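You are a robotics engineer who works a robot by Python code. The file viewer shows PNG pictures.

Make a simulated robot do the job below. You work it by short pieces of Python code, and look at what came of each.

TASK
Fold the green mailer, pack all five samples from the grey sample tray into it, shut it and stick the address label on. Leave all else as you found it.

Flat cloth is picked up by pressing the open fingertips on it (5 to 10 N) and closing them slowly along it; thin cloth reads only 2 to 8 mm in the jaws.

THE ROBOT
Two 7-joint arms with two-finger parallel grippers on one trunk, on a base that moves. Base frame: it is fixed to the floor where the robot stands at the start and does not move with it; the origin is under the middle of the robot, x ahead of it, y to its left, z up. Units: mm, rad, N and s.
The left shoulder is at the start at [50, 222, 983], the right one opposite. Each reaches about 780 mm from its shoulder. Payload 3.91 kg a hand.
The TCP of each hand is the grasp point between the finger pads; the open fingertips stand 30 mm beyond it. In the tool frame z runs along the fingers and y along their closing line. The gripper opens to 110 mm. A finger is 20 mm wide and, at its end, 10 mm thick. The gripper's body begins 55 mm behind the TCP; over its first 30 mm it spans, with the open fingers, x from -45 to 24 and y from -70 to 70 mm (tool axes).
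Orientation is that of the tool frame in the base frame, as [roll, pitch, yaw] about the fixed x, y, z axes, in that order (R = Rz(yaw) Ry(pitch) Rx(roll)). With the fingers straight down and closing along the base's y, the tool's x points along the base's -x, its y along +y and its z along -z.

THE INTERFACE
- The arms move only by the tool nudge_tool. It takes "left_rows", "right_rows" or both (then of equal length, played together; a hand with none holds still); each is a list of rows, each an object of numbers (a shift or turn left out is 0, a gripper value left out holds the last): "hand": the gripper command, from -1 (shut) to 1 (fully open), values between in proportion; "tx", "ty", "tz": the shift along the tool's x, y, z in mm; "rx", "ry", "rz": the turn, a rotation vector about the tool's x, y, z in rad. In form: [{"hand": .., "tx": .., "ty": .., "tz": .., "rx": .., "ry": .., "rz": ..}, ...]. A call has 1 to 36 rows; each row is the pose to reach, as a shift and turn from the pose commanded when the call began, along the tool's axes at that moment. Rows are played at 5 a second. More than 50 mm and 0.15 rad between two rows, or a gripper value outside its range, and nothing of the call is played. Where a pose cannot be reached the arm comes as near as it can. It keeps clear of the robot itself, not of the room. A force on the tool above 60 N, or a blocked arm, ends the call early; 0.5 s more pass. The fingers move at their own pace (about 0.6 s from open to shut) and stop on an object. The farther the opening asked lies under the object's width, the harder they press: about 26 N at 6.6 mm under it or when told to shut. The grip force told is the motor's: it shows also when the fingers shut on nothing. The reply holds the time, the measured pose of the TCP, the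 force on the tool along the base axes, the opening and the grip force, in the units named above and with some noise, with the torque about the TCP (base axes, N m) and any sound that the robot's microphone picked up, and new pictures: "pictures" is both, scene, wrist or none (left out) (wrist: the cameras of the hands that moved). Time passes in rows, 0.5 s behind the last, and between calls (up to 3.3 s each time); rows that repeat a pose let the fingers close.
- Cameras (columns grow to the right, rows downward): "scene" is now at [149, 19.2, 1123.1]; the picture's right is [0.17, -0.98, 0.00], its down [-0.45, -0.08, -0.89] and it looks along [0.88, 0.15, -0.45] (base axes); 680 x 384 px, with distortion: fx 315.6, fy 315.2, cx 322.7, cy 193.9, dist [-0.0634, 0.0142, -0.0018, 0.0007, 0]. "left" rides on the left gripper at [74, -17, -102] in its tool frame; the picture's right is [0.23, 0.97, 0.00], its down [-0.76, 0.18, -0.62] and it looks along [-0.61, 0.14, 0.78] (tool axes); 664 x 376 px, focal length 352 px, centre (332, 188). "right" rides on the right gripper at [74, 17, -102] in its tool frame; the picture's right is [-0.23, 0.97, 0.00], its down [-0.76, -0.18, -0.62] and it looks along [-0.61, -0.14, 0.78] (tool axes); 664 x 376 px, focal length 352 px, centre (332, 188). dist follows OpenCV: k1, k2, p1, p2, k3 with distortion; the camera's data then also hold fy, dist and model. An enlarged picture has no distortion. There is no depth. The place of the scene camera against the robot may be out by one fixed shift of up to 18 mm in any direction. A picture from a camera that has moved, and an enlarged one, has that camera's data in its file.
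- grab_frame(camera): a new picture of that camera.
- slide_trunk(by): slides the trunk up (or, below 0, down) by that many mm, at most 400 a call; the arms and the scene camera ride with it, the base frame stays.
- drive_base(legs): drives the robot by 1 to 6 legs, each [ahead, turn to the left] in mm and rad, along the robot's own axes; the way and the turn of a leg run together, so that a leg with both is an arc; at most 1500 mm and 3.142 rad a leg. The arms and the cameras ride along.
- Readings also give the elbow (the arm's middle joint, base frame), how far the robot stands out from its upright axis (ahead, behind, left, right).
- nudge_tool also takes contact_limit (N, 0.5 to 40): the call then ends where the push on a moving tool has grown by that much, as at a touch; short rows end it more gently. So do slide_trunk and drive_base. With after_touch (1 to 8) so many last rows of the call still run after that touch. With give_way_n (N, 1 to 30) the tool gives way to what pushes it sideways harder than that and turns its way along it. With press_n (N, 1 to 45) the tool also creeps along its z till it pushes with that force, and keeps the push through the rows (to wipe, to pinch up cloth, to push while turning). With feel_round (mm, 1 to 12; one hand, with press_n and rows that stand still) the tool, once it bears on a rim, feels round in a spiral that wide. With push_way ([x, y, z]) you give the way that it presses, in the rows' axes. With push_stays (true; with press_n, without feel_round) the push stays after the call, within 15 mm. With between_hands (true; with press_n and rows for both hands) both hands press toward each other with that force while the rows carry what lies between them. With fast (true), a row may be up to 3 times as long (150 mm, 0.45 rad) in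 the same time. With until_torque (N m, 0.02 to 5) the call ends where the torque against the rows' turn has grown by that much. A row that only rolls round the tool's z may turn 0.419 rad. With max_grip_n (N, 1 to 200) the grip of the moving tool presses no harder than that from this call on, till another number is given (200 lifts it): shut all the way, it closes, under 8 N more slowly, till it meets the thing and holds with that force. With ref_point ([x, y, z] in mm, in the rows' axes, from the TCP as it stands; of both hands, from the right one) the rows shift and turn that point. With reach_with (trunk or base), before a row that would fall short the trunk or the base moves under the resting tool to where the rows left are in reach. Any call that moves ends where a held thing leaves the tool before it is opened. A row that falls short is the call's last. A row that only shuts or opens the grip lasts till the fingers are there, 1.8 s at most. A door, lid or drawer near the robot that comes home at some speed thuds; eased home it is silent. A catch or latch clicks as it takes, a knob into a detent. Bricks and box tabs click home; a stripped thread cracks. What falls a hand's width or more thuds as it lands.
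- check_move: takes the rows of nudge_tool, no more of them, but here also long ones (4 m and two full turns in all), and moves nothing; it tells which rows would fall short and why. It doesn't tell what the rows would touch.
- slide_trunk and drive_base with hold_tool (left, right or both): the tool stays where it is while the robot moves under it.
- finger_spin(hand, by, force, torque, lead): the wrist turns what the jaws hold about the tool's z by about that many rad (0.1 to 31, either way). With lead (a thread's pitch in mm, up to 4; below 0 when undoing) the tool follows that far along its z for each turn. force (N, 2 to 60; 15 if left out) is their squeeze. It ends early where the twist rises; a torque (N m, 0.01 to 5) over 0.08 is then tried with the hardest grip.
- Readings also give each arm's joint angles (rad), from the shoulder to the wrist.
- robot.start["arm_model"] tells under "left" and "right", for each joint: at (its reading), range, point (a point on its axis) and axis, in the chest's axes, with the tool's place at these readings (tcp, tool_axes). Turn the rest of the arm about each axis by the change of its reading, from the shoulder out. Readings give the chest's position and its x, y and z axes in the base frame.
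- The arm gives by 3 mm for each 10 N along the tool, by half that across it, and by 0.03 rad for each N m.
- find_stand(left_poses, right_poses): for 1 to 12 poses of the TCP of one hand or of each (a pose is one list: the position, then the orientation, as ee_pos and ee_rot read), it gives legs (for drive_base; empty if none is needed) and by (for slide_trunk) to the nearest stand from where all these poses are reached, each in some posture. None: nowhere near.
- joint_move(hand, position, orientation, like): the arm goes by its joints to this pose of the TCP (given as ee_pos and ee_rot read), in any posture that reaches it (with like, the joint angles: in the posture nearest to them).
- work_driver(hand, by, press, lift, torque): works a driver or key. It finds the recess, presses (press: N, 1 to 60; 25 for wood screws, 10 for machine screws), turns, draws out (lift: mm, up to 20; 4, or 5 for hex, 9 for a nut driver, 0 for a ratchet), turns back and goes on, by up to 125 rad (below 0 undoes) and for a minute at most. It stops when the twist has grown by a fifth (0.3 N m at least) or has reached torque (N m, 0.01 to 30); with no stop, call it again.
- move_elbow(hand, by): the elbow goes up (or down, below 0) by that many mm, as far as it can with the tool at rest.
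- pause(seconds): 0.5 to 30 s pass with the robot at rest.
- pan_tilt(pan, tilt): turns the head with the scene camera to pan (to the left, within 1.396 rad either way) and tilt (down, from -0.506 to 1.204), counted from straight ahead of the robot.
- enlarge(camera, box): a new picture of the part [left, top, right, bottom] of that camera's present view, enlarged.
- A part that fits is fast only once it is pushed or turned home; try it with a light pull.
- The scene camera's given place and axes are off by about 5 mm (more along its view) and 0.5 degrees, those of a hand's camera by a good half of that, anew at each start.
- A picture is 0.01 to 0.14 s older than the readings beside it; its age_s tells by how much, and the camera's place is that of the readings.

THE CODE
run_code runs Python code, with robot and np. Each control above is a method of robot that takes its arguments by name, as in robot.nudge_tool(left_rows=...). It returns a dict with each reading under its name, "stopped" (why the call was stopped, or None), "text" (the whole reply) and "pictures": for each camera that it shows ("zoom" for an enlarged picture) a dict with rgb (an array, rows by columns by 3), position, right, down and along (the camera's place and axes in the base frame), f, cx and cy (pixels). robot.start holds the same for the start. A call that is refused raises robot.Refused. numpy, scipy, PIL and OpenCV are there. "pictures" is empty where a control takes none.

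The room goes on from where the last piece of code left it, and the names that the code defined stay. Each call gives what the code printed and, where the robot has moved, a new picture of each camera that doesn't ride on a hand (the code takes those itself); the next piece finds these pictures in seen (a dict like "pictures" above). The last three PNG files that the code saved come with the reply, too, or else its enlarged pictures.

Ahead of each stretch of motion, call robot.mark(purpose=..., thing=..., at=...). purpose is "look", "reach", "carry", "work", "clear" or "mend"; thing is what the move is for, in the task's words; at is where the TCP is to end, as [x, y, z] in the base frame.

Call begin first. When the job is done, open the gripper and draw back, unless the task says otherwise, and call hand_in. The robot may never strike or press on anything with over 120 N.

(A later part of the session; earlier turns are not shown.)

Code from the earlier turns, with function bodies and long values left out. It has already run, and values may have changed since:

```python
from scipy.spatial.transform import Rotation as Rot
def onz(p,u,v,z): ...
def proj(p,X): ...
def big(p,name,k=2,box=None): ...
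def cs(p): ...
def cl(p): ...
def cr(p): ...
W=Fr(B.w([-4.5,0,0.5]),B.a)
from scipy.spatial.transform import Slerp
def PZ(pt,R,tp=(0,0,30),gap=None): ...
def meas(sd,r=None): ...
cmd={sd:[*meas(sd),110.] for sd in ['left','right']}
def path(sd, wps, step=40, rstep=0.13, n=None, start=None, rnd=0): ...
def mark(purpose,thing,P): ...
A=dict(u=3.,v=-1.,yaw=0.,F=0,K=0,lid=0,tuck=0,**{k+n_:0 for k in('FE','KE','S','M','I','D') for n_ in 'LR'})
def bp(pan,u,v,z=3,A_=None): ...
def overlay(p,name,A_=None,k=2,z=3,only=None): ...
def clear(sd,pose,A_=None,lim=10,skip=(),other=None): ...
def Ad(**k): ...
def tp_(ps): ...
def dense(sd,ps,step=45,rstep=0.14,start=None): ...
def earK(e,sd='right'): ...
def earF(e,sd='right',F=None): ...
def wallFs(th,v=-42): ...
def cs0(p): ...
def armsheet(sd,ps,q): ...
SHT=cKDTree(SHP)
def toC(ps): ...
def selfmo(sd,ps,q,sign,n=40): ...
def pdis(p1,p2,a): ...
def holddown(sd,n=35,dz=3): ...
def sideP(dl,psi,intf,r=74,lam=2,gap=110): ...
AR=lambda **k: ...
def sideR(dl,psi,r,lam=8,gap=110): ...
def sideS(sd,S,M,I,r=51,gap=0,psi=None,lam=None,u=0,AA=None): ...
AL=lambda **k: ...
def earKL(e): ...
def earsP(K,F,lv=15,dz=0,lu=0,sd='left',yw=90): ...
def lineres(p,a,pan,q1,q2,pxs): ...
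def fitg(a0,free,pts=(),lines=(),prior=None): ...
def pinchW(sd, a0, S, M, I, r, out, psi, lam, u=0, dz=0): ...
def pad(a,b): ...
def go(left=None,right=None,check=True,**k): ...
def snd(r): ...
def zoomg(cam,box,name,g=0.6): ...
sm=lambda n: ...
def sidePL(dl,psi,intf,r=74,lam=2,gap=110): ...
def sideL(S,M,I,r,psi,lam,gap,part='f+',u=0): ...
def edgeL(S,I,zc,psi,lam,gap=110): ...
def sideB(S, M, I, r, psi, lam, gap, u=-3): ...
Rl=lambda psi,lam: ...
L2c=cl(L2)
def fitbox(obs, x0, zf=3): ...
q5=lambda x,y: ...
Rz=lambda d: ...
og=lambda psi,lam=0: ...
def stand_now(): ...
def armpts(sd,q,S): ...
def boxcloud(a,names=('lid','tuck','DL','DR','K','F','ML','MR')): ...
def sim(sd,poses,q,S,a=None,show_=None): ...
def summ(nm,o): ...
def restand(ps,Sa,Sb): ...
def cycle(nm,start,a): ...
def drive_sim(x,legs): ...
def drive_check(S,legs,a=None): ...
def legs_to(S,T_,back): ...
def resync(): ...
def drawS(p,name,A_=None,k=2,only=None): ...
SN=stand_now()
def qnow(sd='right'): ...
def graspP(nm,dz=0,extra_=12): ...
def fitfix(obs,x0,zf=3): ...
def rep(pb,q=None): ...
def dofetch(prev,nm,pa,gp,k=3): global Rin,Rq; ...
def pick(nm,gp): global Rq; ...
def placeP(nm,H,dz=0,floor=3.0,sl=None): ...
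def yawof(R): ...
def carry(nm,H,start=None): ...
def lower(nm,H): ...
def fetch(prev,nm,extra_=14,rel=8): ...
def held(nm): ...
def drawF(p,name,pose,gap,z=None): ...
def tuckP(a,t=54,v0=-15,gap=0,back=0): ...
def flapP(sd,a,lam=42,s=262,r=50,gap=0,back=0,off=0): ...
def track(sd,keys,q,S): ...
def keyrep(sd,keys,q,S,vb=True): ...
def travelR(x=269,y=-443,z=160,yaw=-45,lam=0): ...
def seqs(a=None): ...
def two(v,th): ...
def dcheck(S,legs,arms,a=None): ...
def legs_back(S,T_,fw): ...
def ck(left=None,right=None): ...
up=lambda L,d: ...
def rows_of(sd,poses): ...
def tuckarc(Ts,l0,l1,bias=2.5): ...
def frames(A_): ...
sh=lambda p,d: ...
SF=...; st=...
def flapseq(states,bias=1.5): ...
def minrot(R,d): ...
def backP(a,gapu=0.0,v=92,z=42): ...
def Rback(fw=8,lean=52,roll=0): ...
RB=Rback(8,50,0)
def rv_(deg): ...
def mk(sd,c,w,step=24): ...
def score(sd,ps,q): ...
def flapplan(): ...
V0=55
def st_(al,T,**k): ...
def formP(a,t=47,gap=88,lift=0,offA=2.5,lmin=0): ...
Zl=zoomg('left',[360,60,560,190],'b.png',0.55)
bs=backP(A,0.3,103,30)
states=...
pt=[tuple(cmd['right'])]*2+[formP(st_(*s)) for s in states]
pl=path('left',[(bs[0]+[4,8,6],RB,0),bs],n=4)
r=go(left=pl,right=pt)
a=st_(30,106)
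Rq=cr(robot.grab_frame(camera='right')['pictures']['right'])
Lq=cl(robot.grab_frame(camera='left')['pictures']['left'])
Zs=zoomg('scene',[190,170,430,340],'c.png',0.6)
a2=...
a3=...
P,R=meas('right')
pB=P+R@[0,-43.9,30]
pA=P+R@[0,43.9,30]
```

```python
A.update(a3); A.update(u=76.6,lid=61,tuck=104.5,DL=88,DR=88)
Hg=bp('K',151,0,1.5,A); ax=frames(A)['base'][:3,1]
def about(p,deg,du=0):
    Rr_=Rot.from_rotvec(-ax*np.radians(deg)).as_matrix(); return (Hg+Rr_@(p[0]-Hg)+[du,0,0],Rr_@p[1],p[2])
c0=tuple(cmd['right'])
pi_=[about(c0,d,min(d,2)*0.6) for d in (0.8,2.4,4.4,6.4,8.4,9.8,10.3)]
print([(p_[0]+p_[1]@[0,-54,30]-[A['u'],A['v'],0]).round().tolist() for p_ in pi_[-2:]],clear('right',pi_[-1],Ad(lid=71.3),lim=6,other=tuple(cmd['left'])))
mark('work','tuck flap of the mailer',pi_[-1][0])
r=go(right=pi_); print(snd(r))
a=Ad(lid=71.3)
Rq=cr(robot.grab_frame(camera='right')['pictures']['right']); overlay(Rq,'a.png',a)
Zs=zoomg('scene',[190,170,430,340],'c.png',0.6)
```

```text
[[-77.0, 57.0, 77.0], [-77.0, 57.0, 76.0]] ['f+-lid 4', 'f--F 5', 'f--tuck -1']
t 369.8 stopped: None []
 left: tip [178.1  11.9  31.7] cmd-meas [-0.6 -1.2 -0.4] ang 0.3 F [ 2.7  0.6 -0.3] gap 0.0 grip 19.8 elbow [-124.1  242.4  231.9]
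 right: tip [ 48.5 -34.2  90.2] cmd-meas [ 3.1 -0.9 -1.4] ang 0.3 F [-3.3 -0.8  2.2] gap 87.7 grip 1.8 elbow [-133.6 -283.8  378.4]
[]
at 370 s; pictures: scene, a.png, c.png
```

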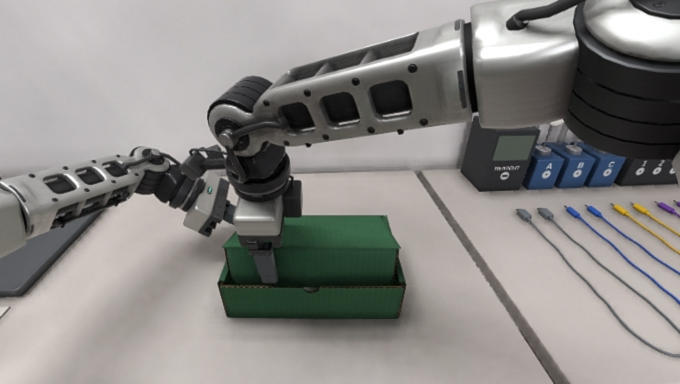

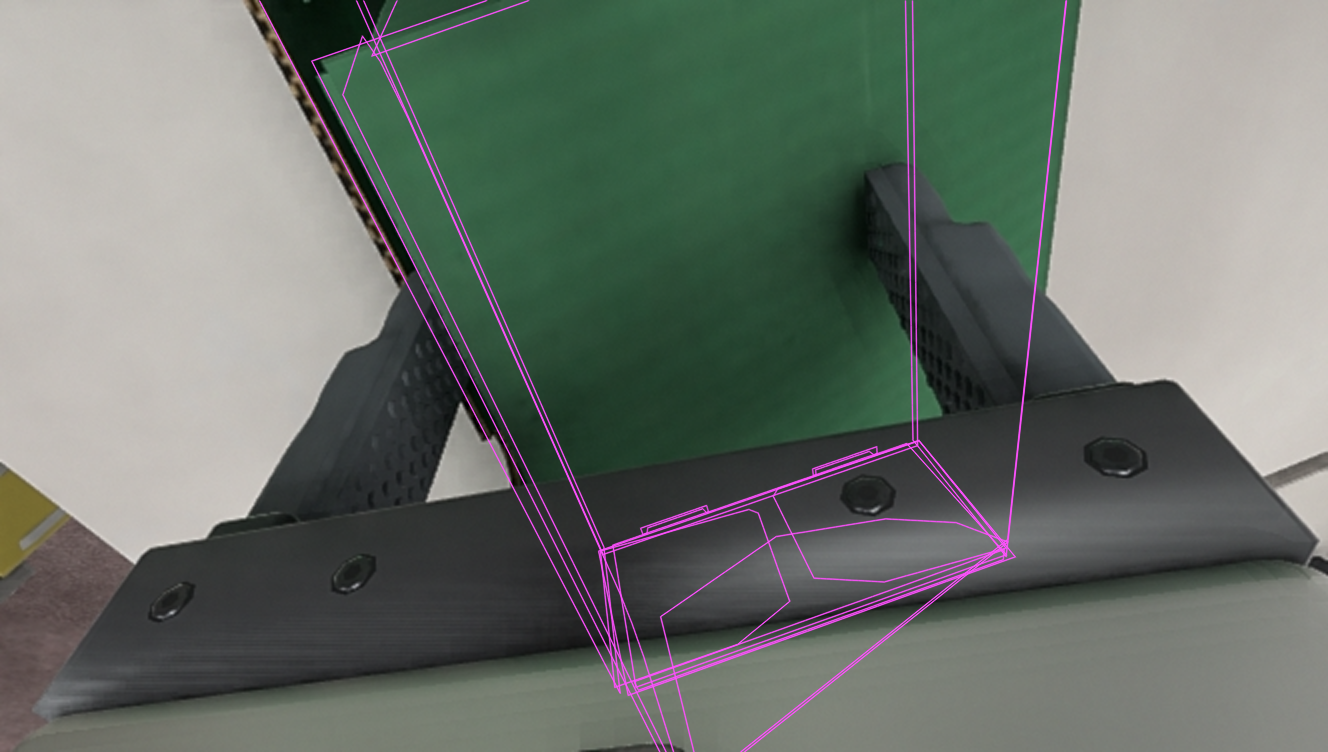

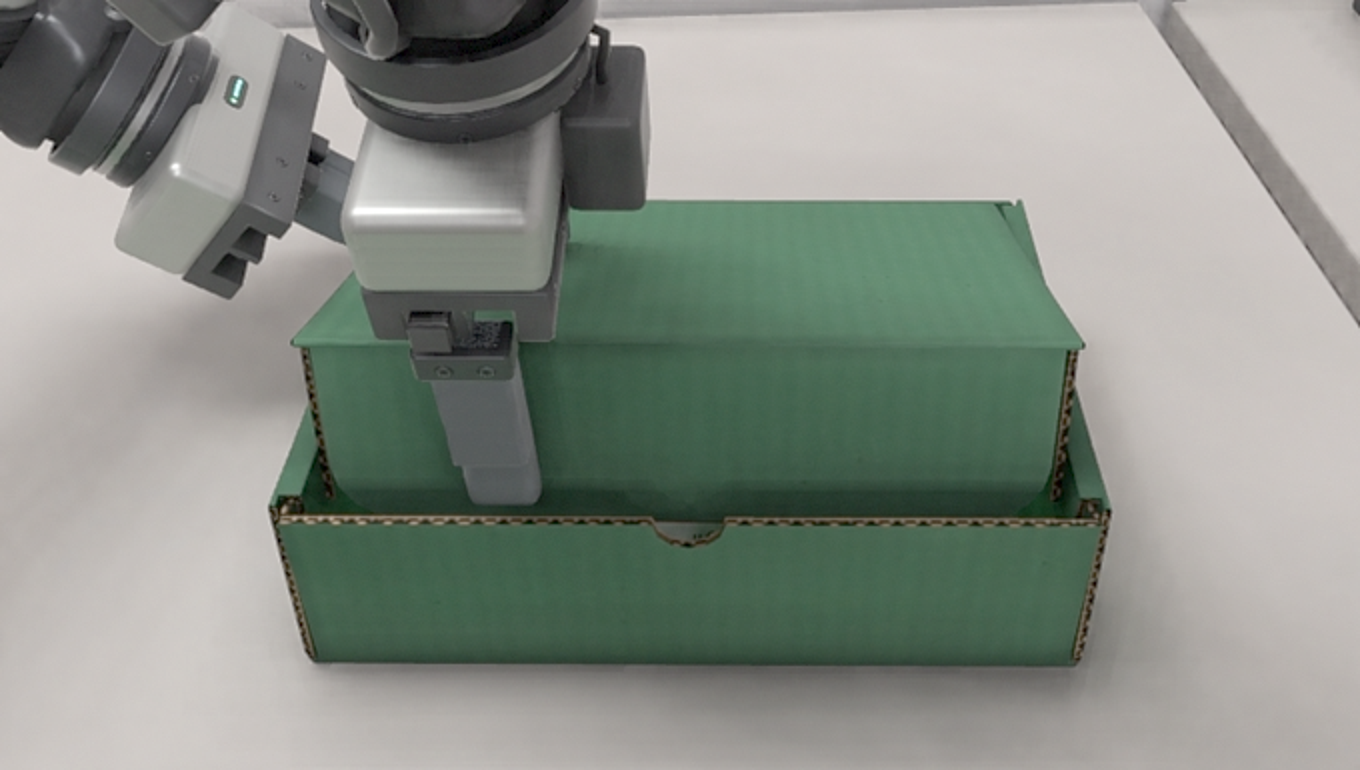

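```python
def pressP(al,ln,gap,sa=72,dz=0):
    a=Ad(lid=180-A['K']-al); T=frames(a); PA=(T['lid']@[151+sa,V0+1,0,1])[:3]; U=T['base'][:3,0]; x=T['base'][:3,1]; l=np.radians(ln)
    y=U*np.cos(l)+np.array([0,0,np.sin(l)]); R=np.array([x,y,np.cross(x,y)]).T
    return PZ(PA-y*gap/2+[0,0,dz],R,(0,0,30),gap)
P,R,g=cmd['right']; print('A now',(np.linalg.inv(frames(Ad(lid=70.5))['lid'])@np.r_[P+R@[0,44,30],1]).round(1),np.degrees(np.arcsin(R[2,1])))
pp=[pressP(*s) for s in [(19,12.5,93),(18,9,102),(16,6.5,108),(12.5,4,108),(9,1.5,108),(6,-0.5,108),(4,-2,108)]]
print([(p_[0]+p_[1]@[0,-p_[2]/2-10,30]-[A['u'],A['v'],0]).round()[[0,2]].tolist() for p_ in pp],clear('right',pp[-1],Ad(lid=86,tuck=88),lim=6,other=tuple(cmd['left'])))
mark('work','lid of the mailer',pressP(0,-3,108)[0])
r=go(right=pp); print(snd(r))
Zs=zoomg('scene',[190,170,430,340],'c.png',0.6)
Lq=cl(robot.grab_frame(camera='left')['pictures']['left']); big(Lq,'b.png')
```

```text
A now [217.   55.9  -2.6   1. ] 13.966927338797715
[[-89.0, 77.0], [-100.0, 80.0], [-107.0, 82.0], [-109.0, 83.0], [-110.0, 84.0], [-111.0, 84.0], [-111.0, 85.0]] ['f+-lid 1']
t 371.7 stopped: None []
 left: tip [177.8  11.4  31.7] cmd-meas [-0.3 -0.8 -0.3] ang 0.2 F [ 0.6 -0.1 -0.4] gap 0.0 grip 20.2 elbow [-124.1  242.4  231.9]
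 right: tip [ 29.2 -35.1  85. ] cmd-meas [ 0.8  0.4 -2.6] ang 0.5 F [-0.3 -2.6  5.4] gap 107.8 grip 0.0 elbow [-123.4 -271.2  349.2]
[]
at 372 s; pictures: scene, c.png, b.png
```

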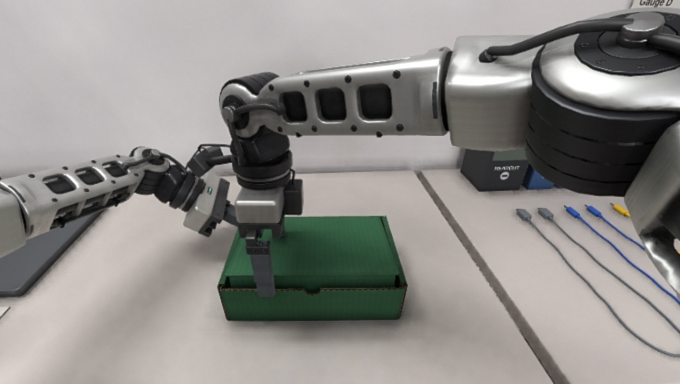

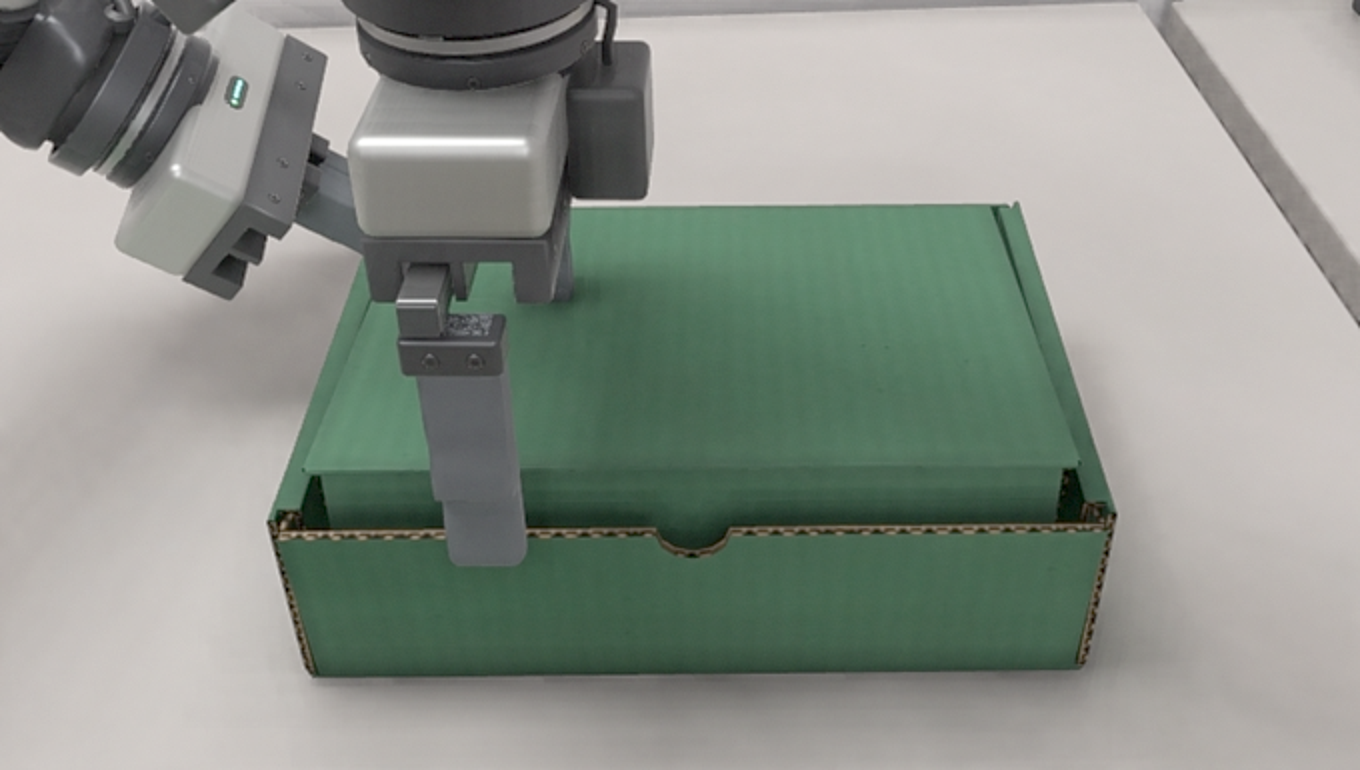

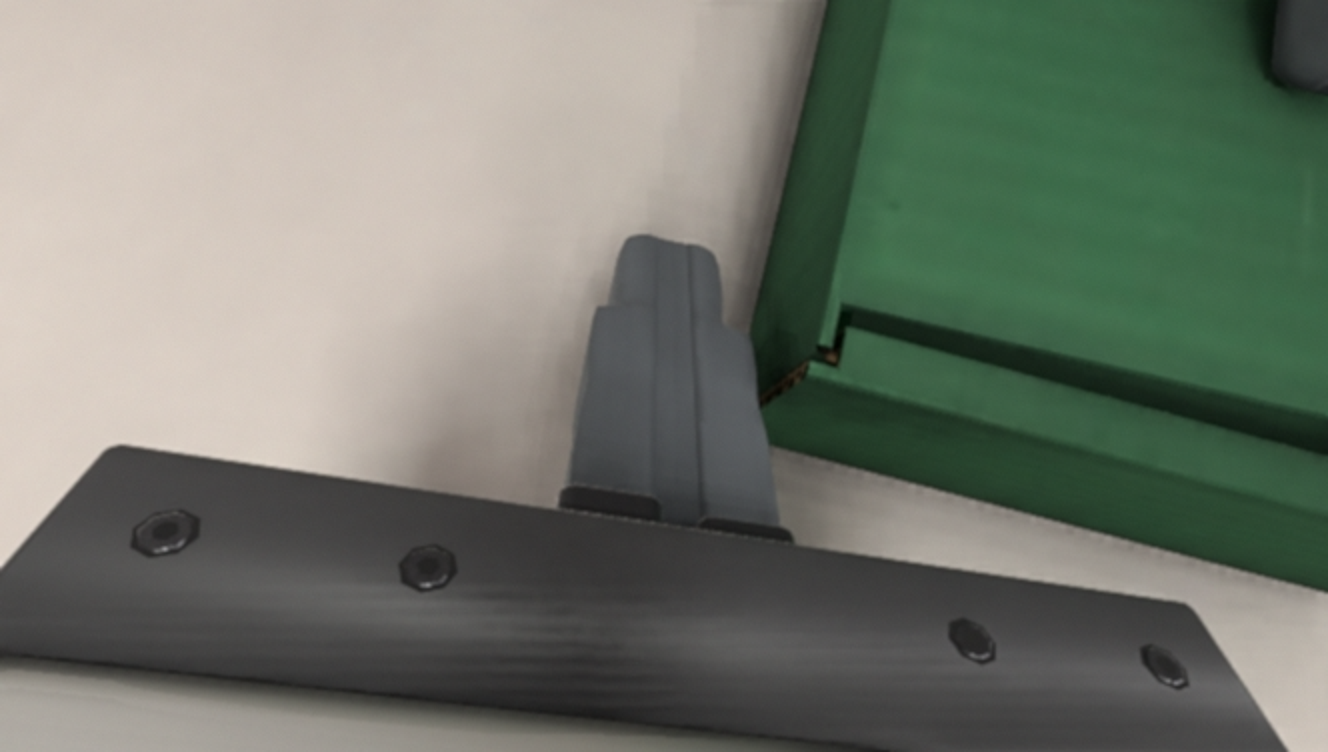

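```python
c0=tuple(cmd['right'])
r=go(right=[(c0[0]+[0,0,-d],c0[1],c0[2]) for d in (3,6,8,10,12,14,16)],contact_limit=11); print(snd(r))
P,R=meas('right'); print('A',P+R@[0,54,30])
Zs=zoomg('scene',[190,170,430,340],'c.png',0.6)
Lq=cl(robot.grab_frame(camera='left')['pictures']['left']); big(Lq,'b.png')
```

```text
t 373.8 stopped: stopped in row 7 (right hand): the force on the tool changed by as much as was asked; the commanded pose now lies on the row's line, as far along as the tool got ["stopped in row 7 (right hand): the force on the tool changed by as much as was asked; the commanded pose now lies on the row's line, as far along as the tool got"]
 left: tip [178.1  11.6  31.5] cmd-meas [-0.5 -0.9 -0.2] ang 0.2 F [-0.3  0.2 -0.3] gap 0.0 grip 19.7 elbow [-124.1  242.4  231.9]
 right: tip [ 30.1 -35.3  76.9] cmd-meas [-0.6  0.1 -1.2] ang 0.0 F [ 1.6 -0.2  2.7] gap 108.2 grip 0.6 elbow [-121.7 -275.3  346.6]
[]
A [ 84.1 -36.6  75.8]
at 374 s; pictures: scene, c.png, b.png
```

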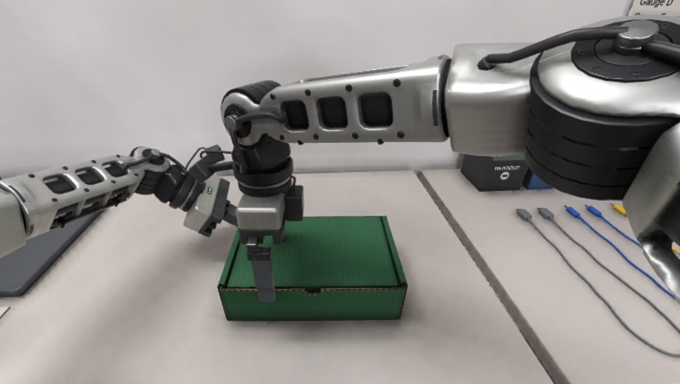

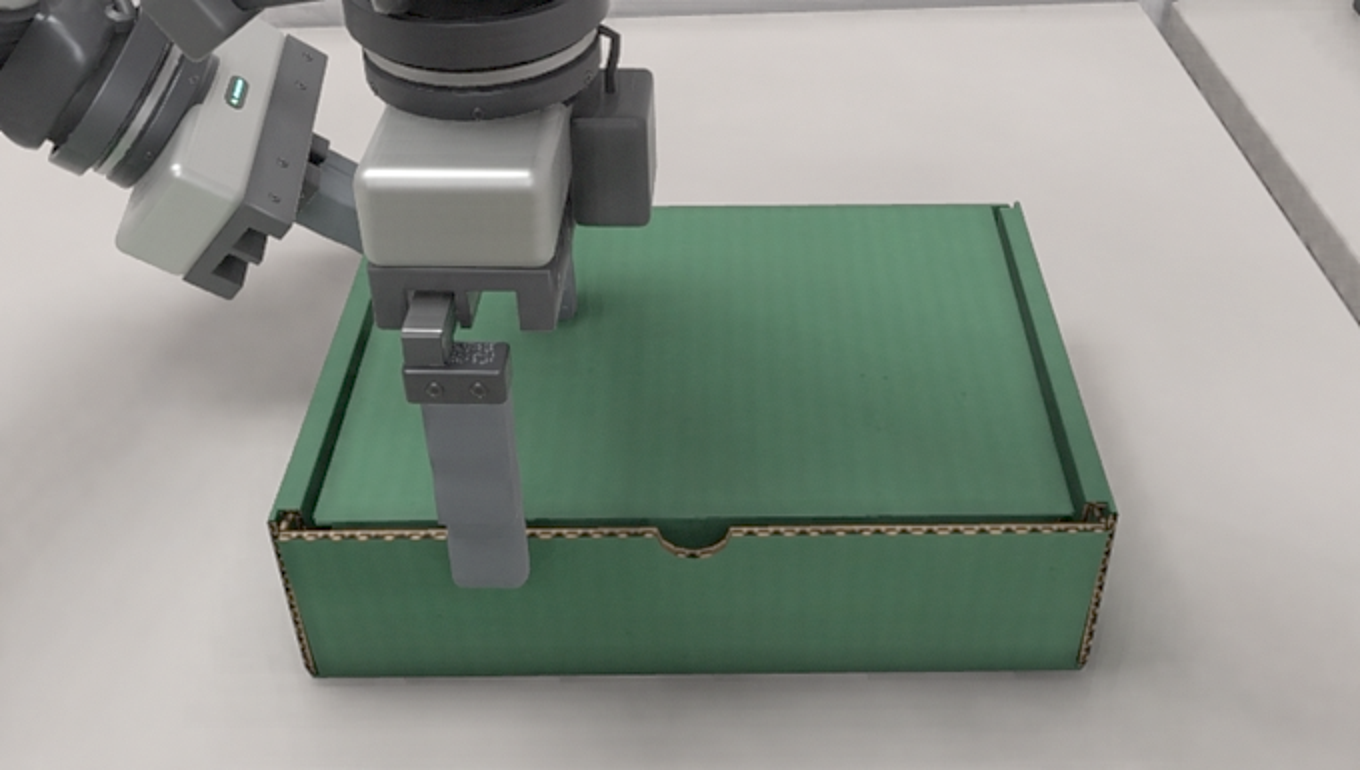

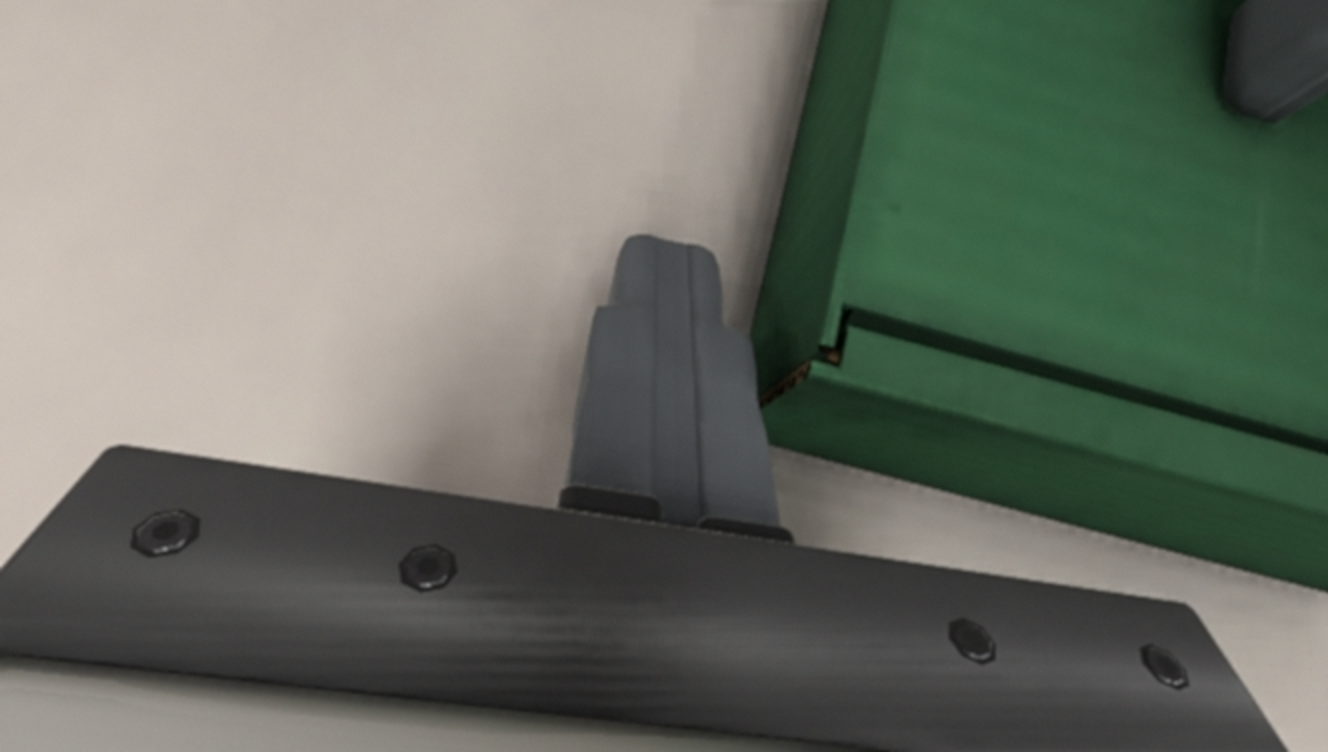

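```python
c0=tuple(cmd['right']); cL=tuple(cmd['left'])
mark('clear','lid of the mailer',c0[0]+[0,0,18])
r=go(right=[(c0[0]+[0,0,d],c0[1],c0[2]) for d in (1.5,4,8,13,18)],left=path('left',[(cL[0]+[6,14,10],RB,0),(cL[0]+[6,46,36],RB,0)],n=5)); print(snd(r))
Zs=zoomg('scene',[190,170,430,340],'c.png',0.6)
Lq=cl(robot.grab_frame(camera='left')['pictures']['left']); big(Lq,'b.png')
```

```text
t 375.2 stopped: None []
 left: tip [183.8  57.9  67.9] cmd-meas [-0.3 -1.3 -0.6] ang 0.2 F [-0.2 -0.5  0.1] gap 0.0 grip 20.1 elbow [-133.9  255.9  246.3]
 right: tip [ 29.5 -34.3  93.4] cmd-meas [-0.4 -1.1  0.3] ang 0.7 F [-0.   0.3  0.1] gap 107.4 grip 0.0 elbow [-124.5 -273.2  348.3]
[]
at 375 s; pictures: scene, c.png, b.png
```

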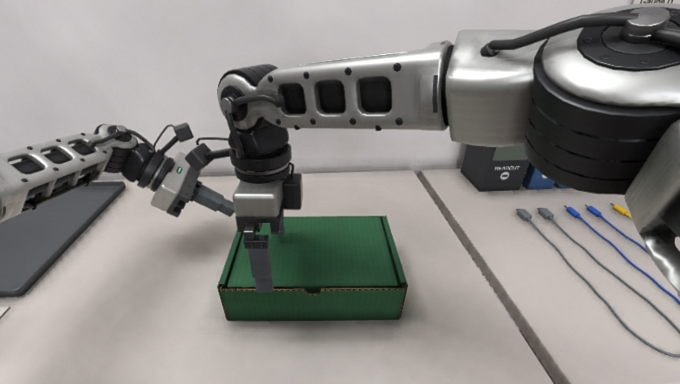

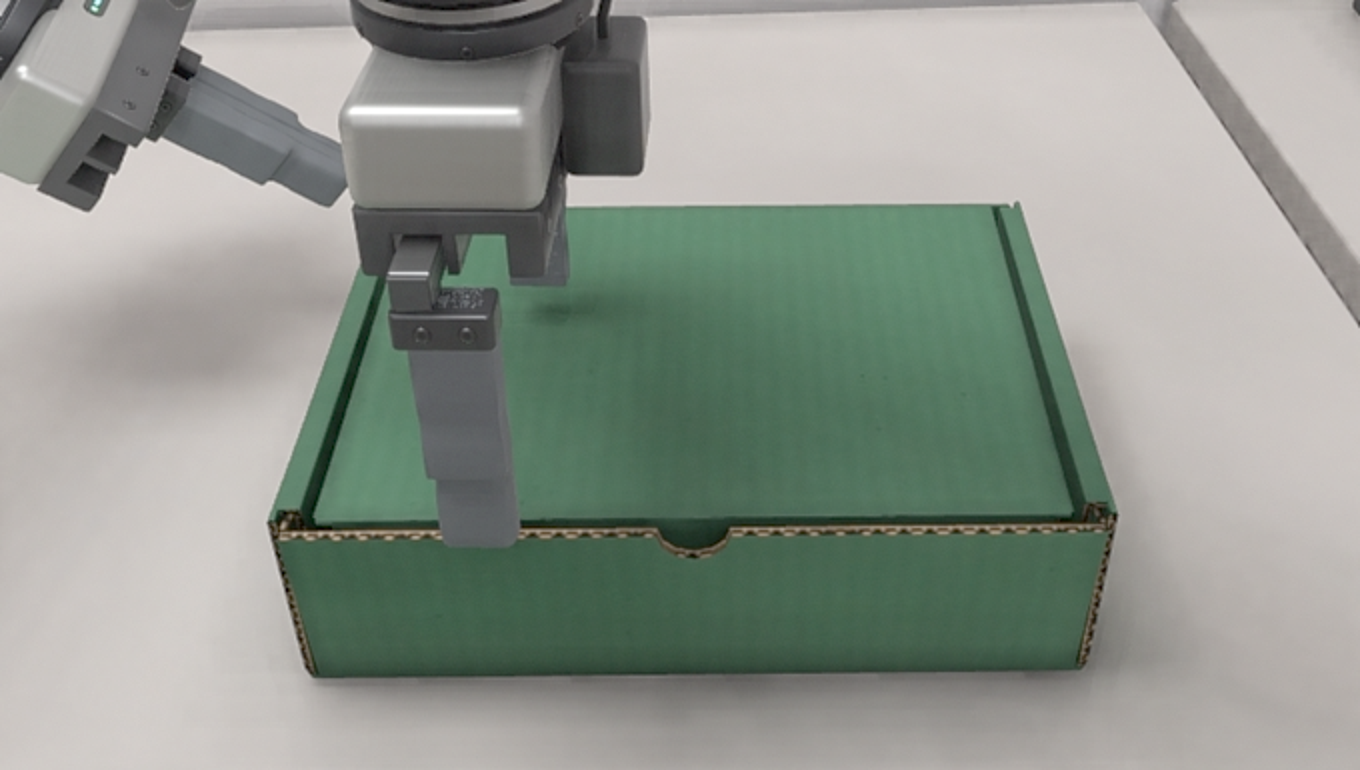

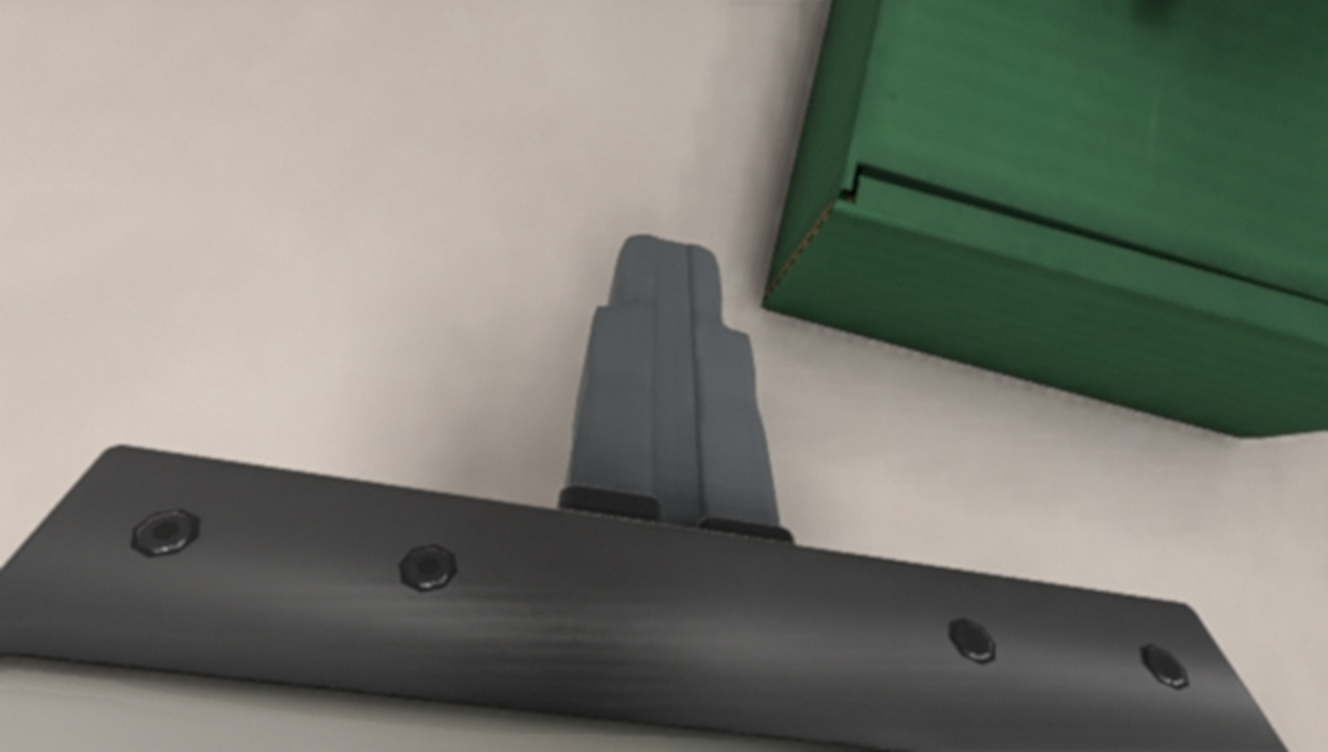

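```python
a=Ad(u=71.5,lid=90,K=91,tuck=92)
a2=fitg(a,['u','v','yaw','F','K','lid'],[(Zs,'F',(-150.5,122.5,1.5),(279,537)),(Zs,'F',(-150.5,-122.5,1.5),(1108,528)),(Zs,'F',(-78.5,122.5,0),(318,676)),(Zs,'F',(-78.5,-122.5,0),(1078,668)),(Zs,'lid',(304,114,0.5),(313,524)),(Zs,'lid',(304,-114,0.5),(1076,515)),(Zs,'K',(151,-122.5,1.5),(1010,205))],prior=dict(K=0.3,F=0.5))
a3=fitg(dict(a2,v=a2['v']-3.8),['u','v'],[(Lq,'K',(151,122.5,1.5),(846,195)),(Lq,'base',(79,127,0),(764,305)),(Lq,'base',(-78,127,0),(1243,436))])
A.update(a3); print(180-A['K']-A['lid'])
cL=tuple(cmd['left']); cR=tuple(cmd['right']); qL=np.array(st['left_joint angles']); qR=qnow()
tl=PZ([SF[0]+283,SF[1]+225,130],og(40),gap=34); tr_=PZ([SF[0]+230,SF[1]-440,130],og(-75),gap=30)
pl=path('left',[PZ([90,85,125],Slerp([0,1],Rot.from_matrix([cL[1],tl[1]]))(0.3).as_matrix(),gap=15),tl],rnd=1,n=15)
pr=path('right',[PZ([15,-70,122],cR[1],gap=90),PZ([-110,-300,135],og(-82),gap=50),tr_],rnd=1,n=15)
print([(i,c) for i,(p_,q_) in enumerate(zip(pl,pr)) for c in [clear('left',p_,A,lim=15,other=q_)+['R'+x for x in clear('right',q_,A,lim=15)]] if c])
for sd,ps,q in (('left',pl,qL),('right',pr,qR)): summ(sd,sim(sd,ps,q,SF))
ck(left=pl,right=pr)
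```

```text
{'u': 74.1, 'v': -87.3, 'yaw': 0.3, 'F': 84.9, 'K': 92.5, 'lid': 89.0} res [ 0.2  0.3 -0.1 -0.3  2.   1.2 -2.   0.2  1.3 -0.3 -1.6 -0.3  0.3  2.2]
{'u': 75.0, 'v': -93.0} res [ 6.  -1.6 -2.3  2.8 -7.   0.1]
-1.52028849160385
[]
left       err   0.1 sheet   69 box  195 hbox   25 lim 0.11 zmin  179 elbow [-291.  392.  344.] q [2.31, 1.16, -1.96, 2.4, -1.17, 1.56, -1.25]
right      err   0.2 sheet  356 box  211 hbox   40 lim 0.02 zmin  169 elbow [-478. -605.  238.] q [1.87, 1.89, -1.44, 2.21, -1.39, 1.96, -1.49]
every row is in reach
at 375 s; pictures: scene
```

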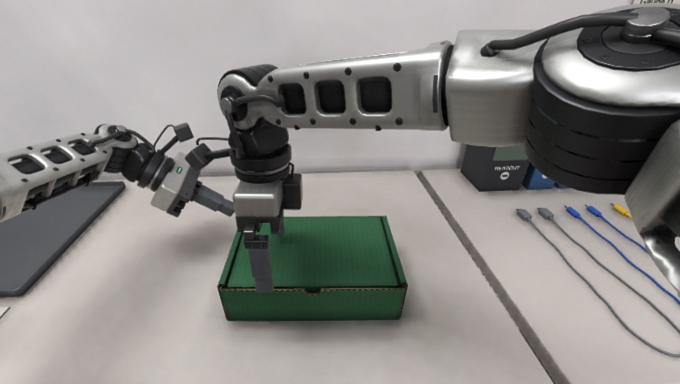

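```python
mark('clear','green mailer',tr_[0])
r=go(left=pl,right=pr)
Z0=zoomg('scene',[190,170,430,340],'c.png',0.6)
mark('look','address label',tr_[0])
r=robot.pan_tilt(pan=0.8,tilt=0.35); D0=cs(r['pictures']['scene']); big(D0,'a.png')
print(proj(D0,W.w([255,740,82])))
```

```text
t 379.1 stopped: None []
 left: tip [-167.   132.1  129.9] cmd-meas [-1.2 -1.2  0.1] ang 0.2 F [-0.3 -0.4 -0.1] gap 34.3 grip 0.1 elbow [-294.3  389.4  338.4]
 right: tip [-219.5 -535.5  133.4] cmd-meas [-2.3  1.4 -3.4] ang 1.2 F [-0.7 -0.6 -0.2] gap 29.4 grip 0.0 elbow [-467.9 -608.2  232.8]
[285.3 189.1]
at 381 s; pictures: scene, c.png, a.png
```

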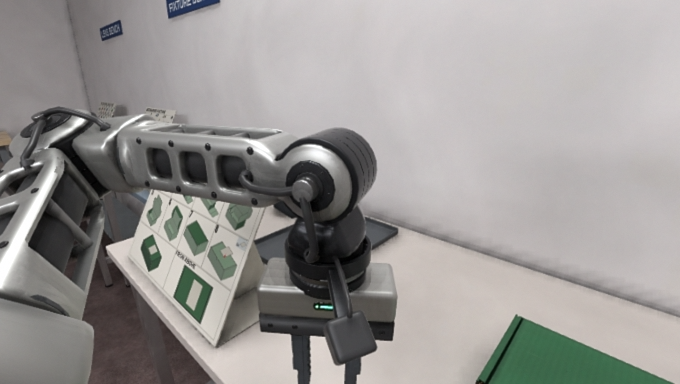

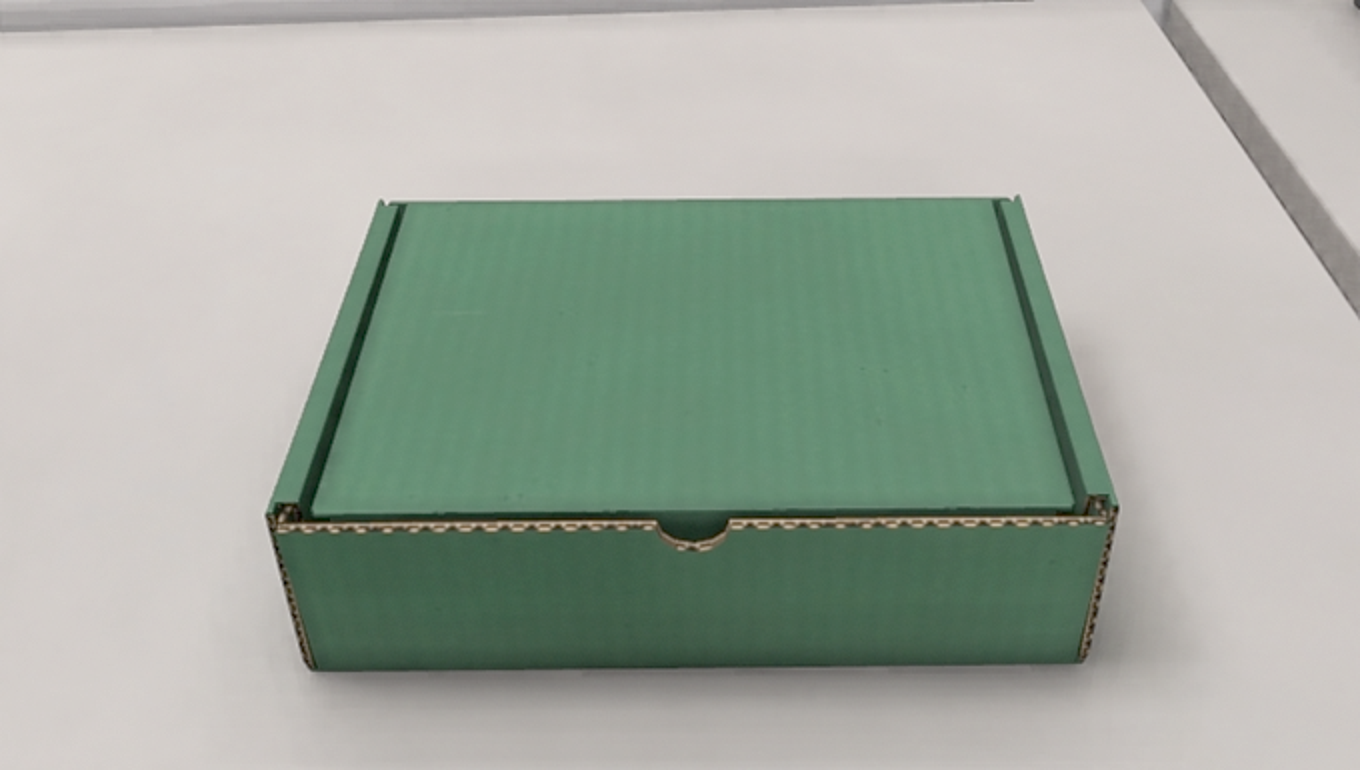

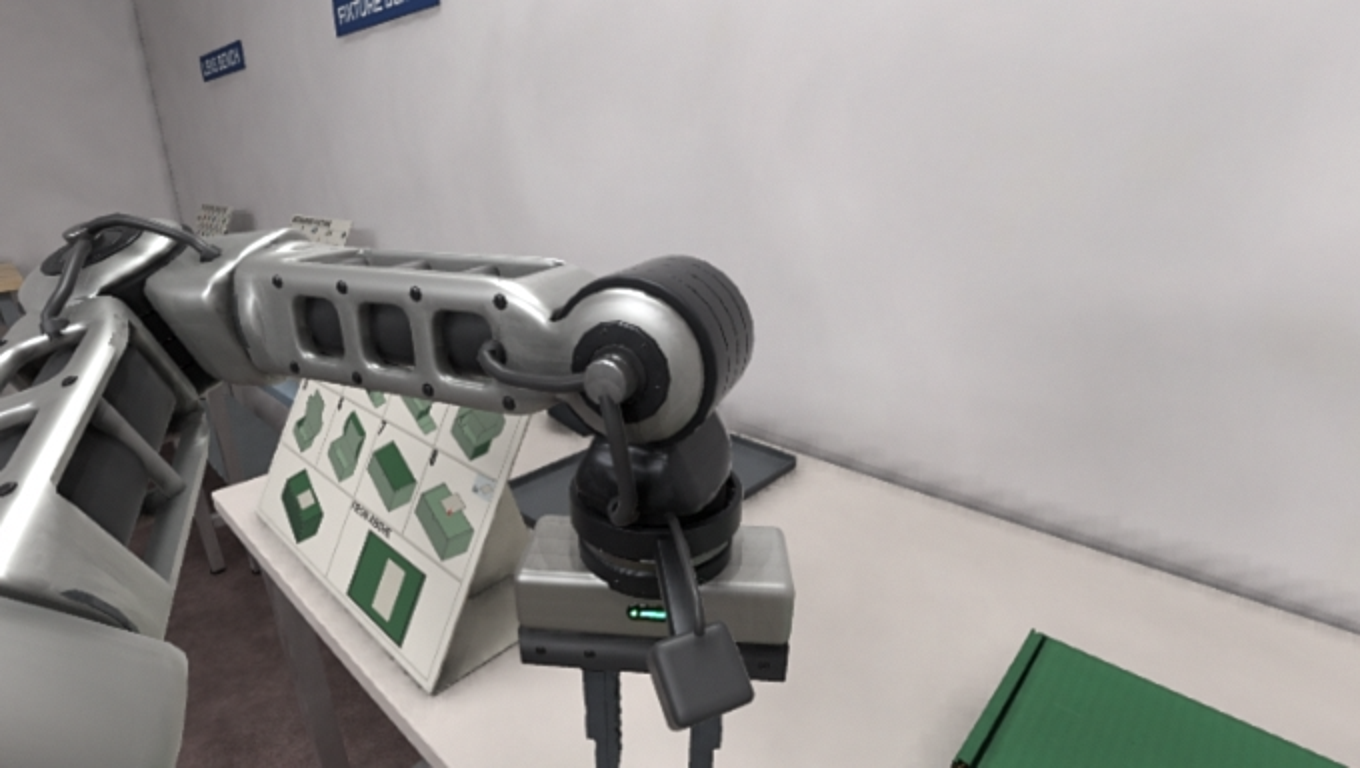

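```python
big(L2c,'a.png',k=8,box=(540,190,664,300))
pics={k:v for k,v in globals().items() if isinstance(v,dict) and 'rgb' in v and 'position' in v}
for k,p in pics.items():
    X=W.w([255,740,82]); d=(X-np.array(p['position']))
    if d@np.array(p['along'])>50:
        uv=proj(p,X); H_,W_=np.asarray(p['rgb']).shape[:2]
        if 0<uv[0]<W_ and 0<uv[1]<H_: print(k,uv.round(),round(p['f']/np.linalg.norm(d),2),W.l(p['position']).round())
Zk=zoomg('scene',[130,215,270,335],'b.png',0.9)
```

```text
S0 [ 65. 123.] 0.32 [-561.  216.  264.]
S1 [336. 103.] 0.33 [-576.  288.  264.]
L1 [584. 292.] 0.4 [-382.  288.  502.]
L2 [607. 259.] 0.43 [-118.  144.  502.]
L2c [606. 260.] 0.43 [-119.  144.  500.]
D0 [285. 189.] 0.31 [-325.  -17.  414.]
at 381 s; pictures: a.png, b.png
```

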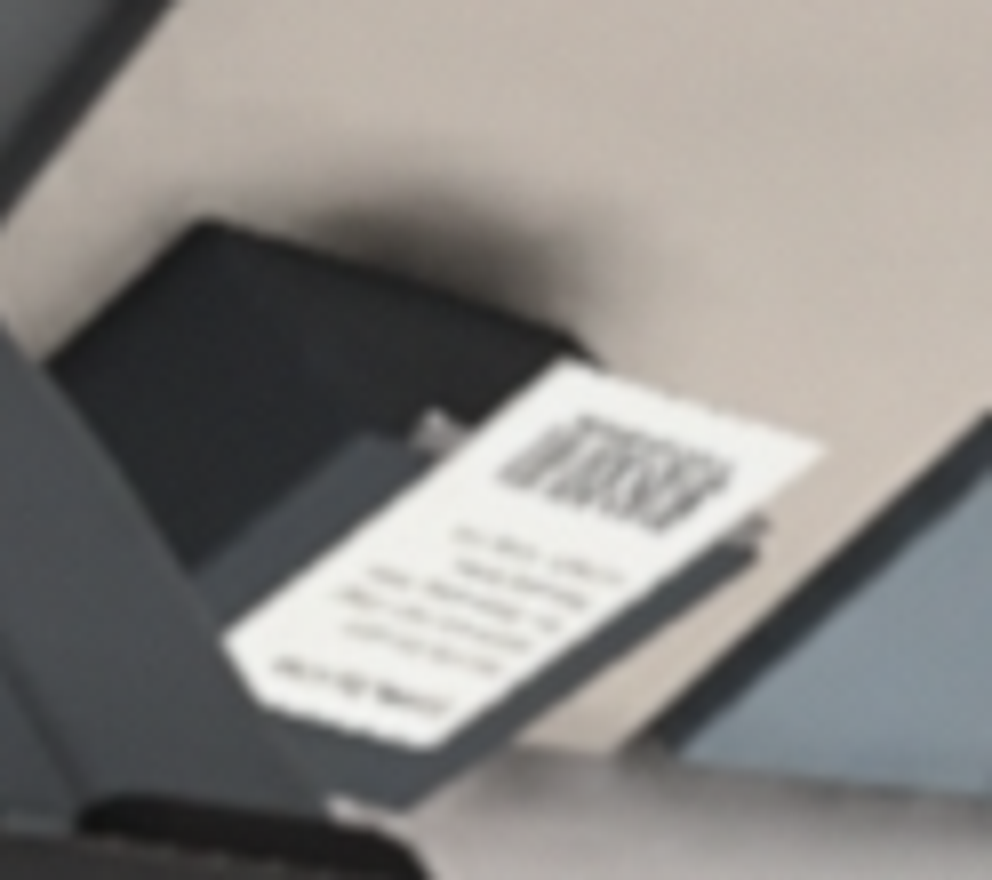

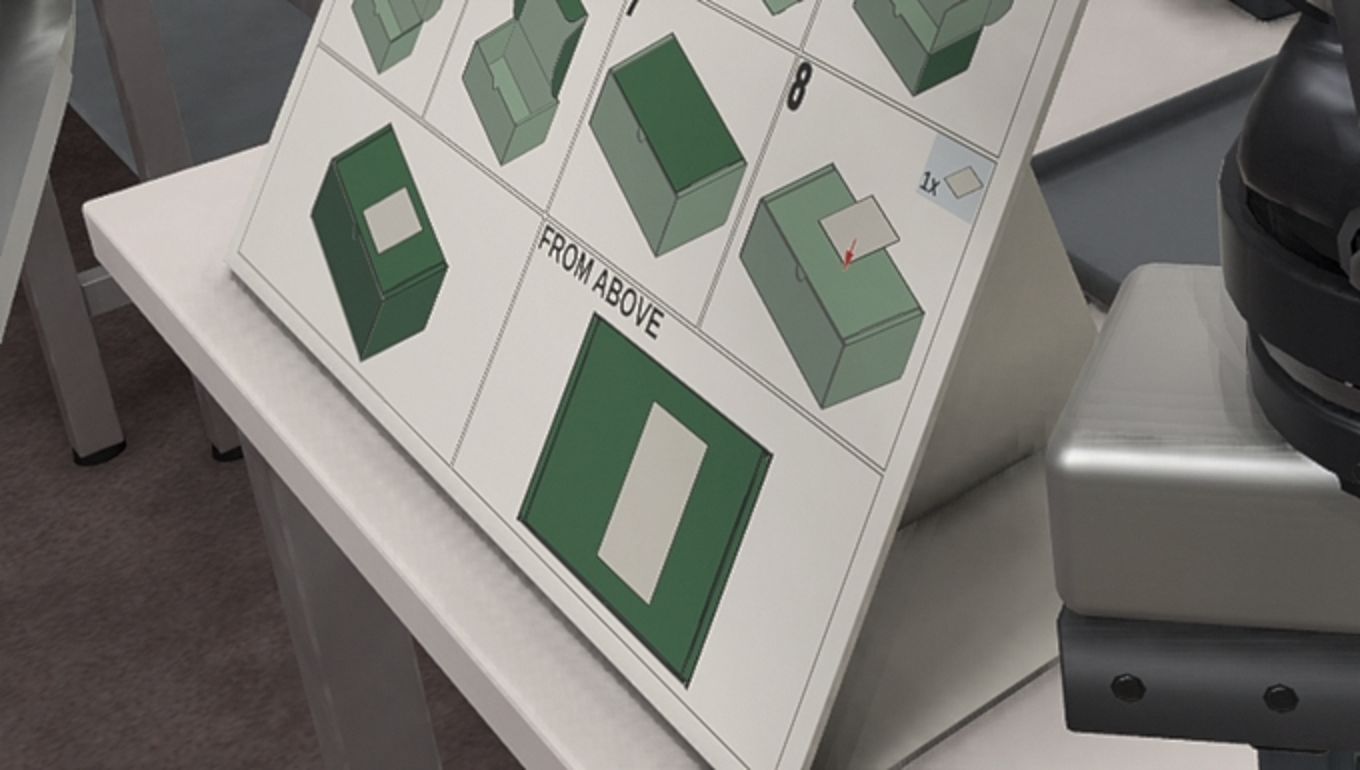

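```python
q8=lambda x,y:((x+.5)/8-.5+540,(y+.5)/8-.5+190)
for z in (70,82,94):
    print(z,[W.l(onz(L2c,*q8(*px),W.w([0,0,z])[2])).round().tolist()[:2] for px in [(562,358),(826,446),(428,748),(365,432),(760,555)]])
print([W.l(onz(L2c,*q8(*px),W.w([0,0,0])[2])).round().tolist()[:2] for px in [(205,218),(572,328),(48,365)]])
print(SHT.data.min(0).round(),SHT.data.max(0).round())
def labR(psi,tilt=0,cam=1):
    # hand pointing along psi (down by tilt), jaws closing vertically; cam=+1: camera on the hand's left
    z=np.array([np.cos(np.radians(psi))*np.cos(np.radians(tilt)),np.sin(np.radians(psi))*np.cos(np.radians(tilt)),-np.sin(np.radians(tilt))]); x=cam*np.array([-np.sin(np.radians(psi)),np.cos(np.radians(psi)),0])
    return np.array([x,np.cross(z,x),z]).T
qR=qnow(); cR=tuple(cmd['right'])
for cz in (262,330):
  S=(SN[0],SN[1],SN[2],cz); s0=restand(cR,SF,S)
  for cam in (1,-1):
    for psi in (35,50,65,80):
        R=labR(psi,0,cam); g=PZ([218,722,82],R,gap=20); d=R[:,2]
        mid=PZ([190,400,130],Slerp([0,1],Rot.from_matrix([s0[1],R]))(0.6).as_matrix(),gap=20)
        ps=path('right',[mid,(g[0]-45*d,R,20),g],start=s0); o=sim('right',ps,qR,S); print(cz,cam,psi,end=' '); summ('',o)
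```

```text
70 [[206.0, 718.0], [217.0, 795.0], [333.0, 782.0], [236.0, 691.0], [252.0, 809.0]]
82 [[197.0, 702.0], [208.0, 777.0], [320.0, 764.0], [226.0, 676.0], [242.0, 790.0]]
94 [[188.0, 686.0], [198.0, 759.0], [307.0, 746.0], [216.0, 660.0], [231.0, 771.0]]
[[236.0, 692.0], [249.0, 806.0], [289.0, 685.0]]
[-209.  381.    3.] [-31. 806. 262.]
262 1 35            err  50.4 sheet  -56 box   37 hbox  172 lim 0.02 zmin  -71 elbow [-187.  429.   13.] q [0.38, -0.38, 0.11, 1.46, -2.84, 0.24, -2.25]
262 1 50            err   0.2 sheet  -23 box   51 hbox  172 lim 0.02 zmin  -82 elbow [-124.  363.   -1.] q [0.42, -0.05, -0.17, 1.51, -2.82, 0.38, -1.85]
262 1 65            err   0.3 sheet   57 box   63 hbox  171 lim 0.02 zmin    3 elbow [  1. 262.  73.] q [0.73, 0.52, -0.83, 1.42, -2.83, 0.09, -1.05]
262 1 80            err   0.1 sheet   49 box   86 hbox  170 lim 0.02 zmin   15 elbow [  4. 276.  77.] q [0.76, 0.47, -0.7, 1.21, -0.94, 0.43, -2.98]
262 -1 35            err  57.2 sheet  -27 box  135 hbox  158 lim 0.02 zmin   63 elbow [  8. 439. 327.] q [1.85, 0.0, -2.55, 1.47, -2.84, 1.23, -2.25]
262 -1 50            err   0.3 sheet  -23 box   43 hbox  157 lim 0.06 zmin  -79 elbow [-123.  362.   -1.] q [0.42, -0.05, -0.17, 1.51, 0.32, -0.38, -1.85]
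262 -1 65            err   0.3 sheet   54 box   86 hbox  160 lim 0.06 zmin  -10 elbow [ -7. 267.  63.] q [0.69, 0.48, -0.75, 1.42, 0.7, -0.11, -1.49]
262 -1 80            err   0.1 sheet   60 box  127 hbox  161 lim 0.05 zmin   32 elbow [ 49. 259. 155.] q [1.11, 0.65, -1.41, 1.21, 0.45, 0.34, -0.78]
330 1 35            err  16.4 sheet  -47 box   80 hbox  199 lim 0.02 zmin  -27 elbow [-194.  425.   77.] q [0.35, -0.38, 0.1, 1.3, -2.84, 0.06, -2.26]
330 1 50            err   0.3 sheet  -12 box   60 hbox  198 lim 0.02 zmin  -18 elbow [-116.  339.   63.] q [0.39, 0.04, -0.28, 1.34, -2.82, 0.14, -1.75]
330 1 65            err   0.3 sheet   50 box   85 hbox  198 lim 0.02 zmin   32 elbow [-18. 275. 120.] q [0.66, 0.44, -0.83, 1.24, -2.84, -0.09, -1.13]
330 1 80            err  37.5 sheet    4 box   98 hbox  197 lim 0.02 zmin   16 elbow [-65. 329.  88.] q [0.54, 0.15, -0.15, 1.06, -1.48, 0.75, -2.98]
330 -1 35            err  77.7 sheet  -28 box  197 hbox  191 lim 0.02 zmin   76 elbow [  5. 456. 342.] q [1.67, -0.05, -2.55, 1.3, -2.84, 1.23, -2.26]
330 -1 50            err   0.3 sheet   46 box  108 hbox  157 lim 0.08 zmin   32 elbow [  6. 281. 147.] q [0.81, 0.48, -1.22, 1.34, 2.18, 0.53, -2.77]
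330 -1 65            err   0.3 sheet   54 box  124 hbox  187 lim 0.07 zmin   32 elbow [ -0. 269. 139.] q [0.74, 0.5, -1.01, 1.24, 1.09, 0.16, -1.78]
330 -1 80            err   0.1 sheet   46 box  169 hbox  193 lim 0.07 zmin   32 elbow [ 37. 282. 197.] q [1.04, 0.55, -1.46, 1.0, 0.55, 0.5, -0.91]
at 381 s; pictures: none, as the robot has not moved
```

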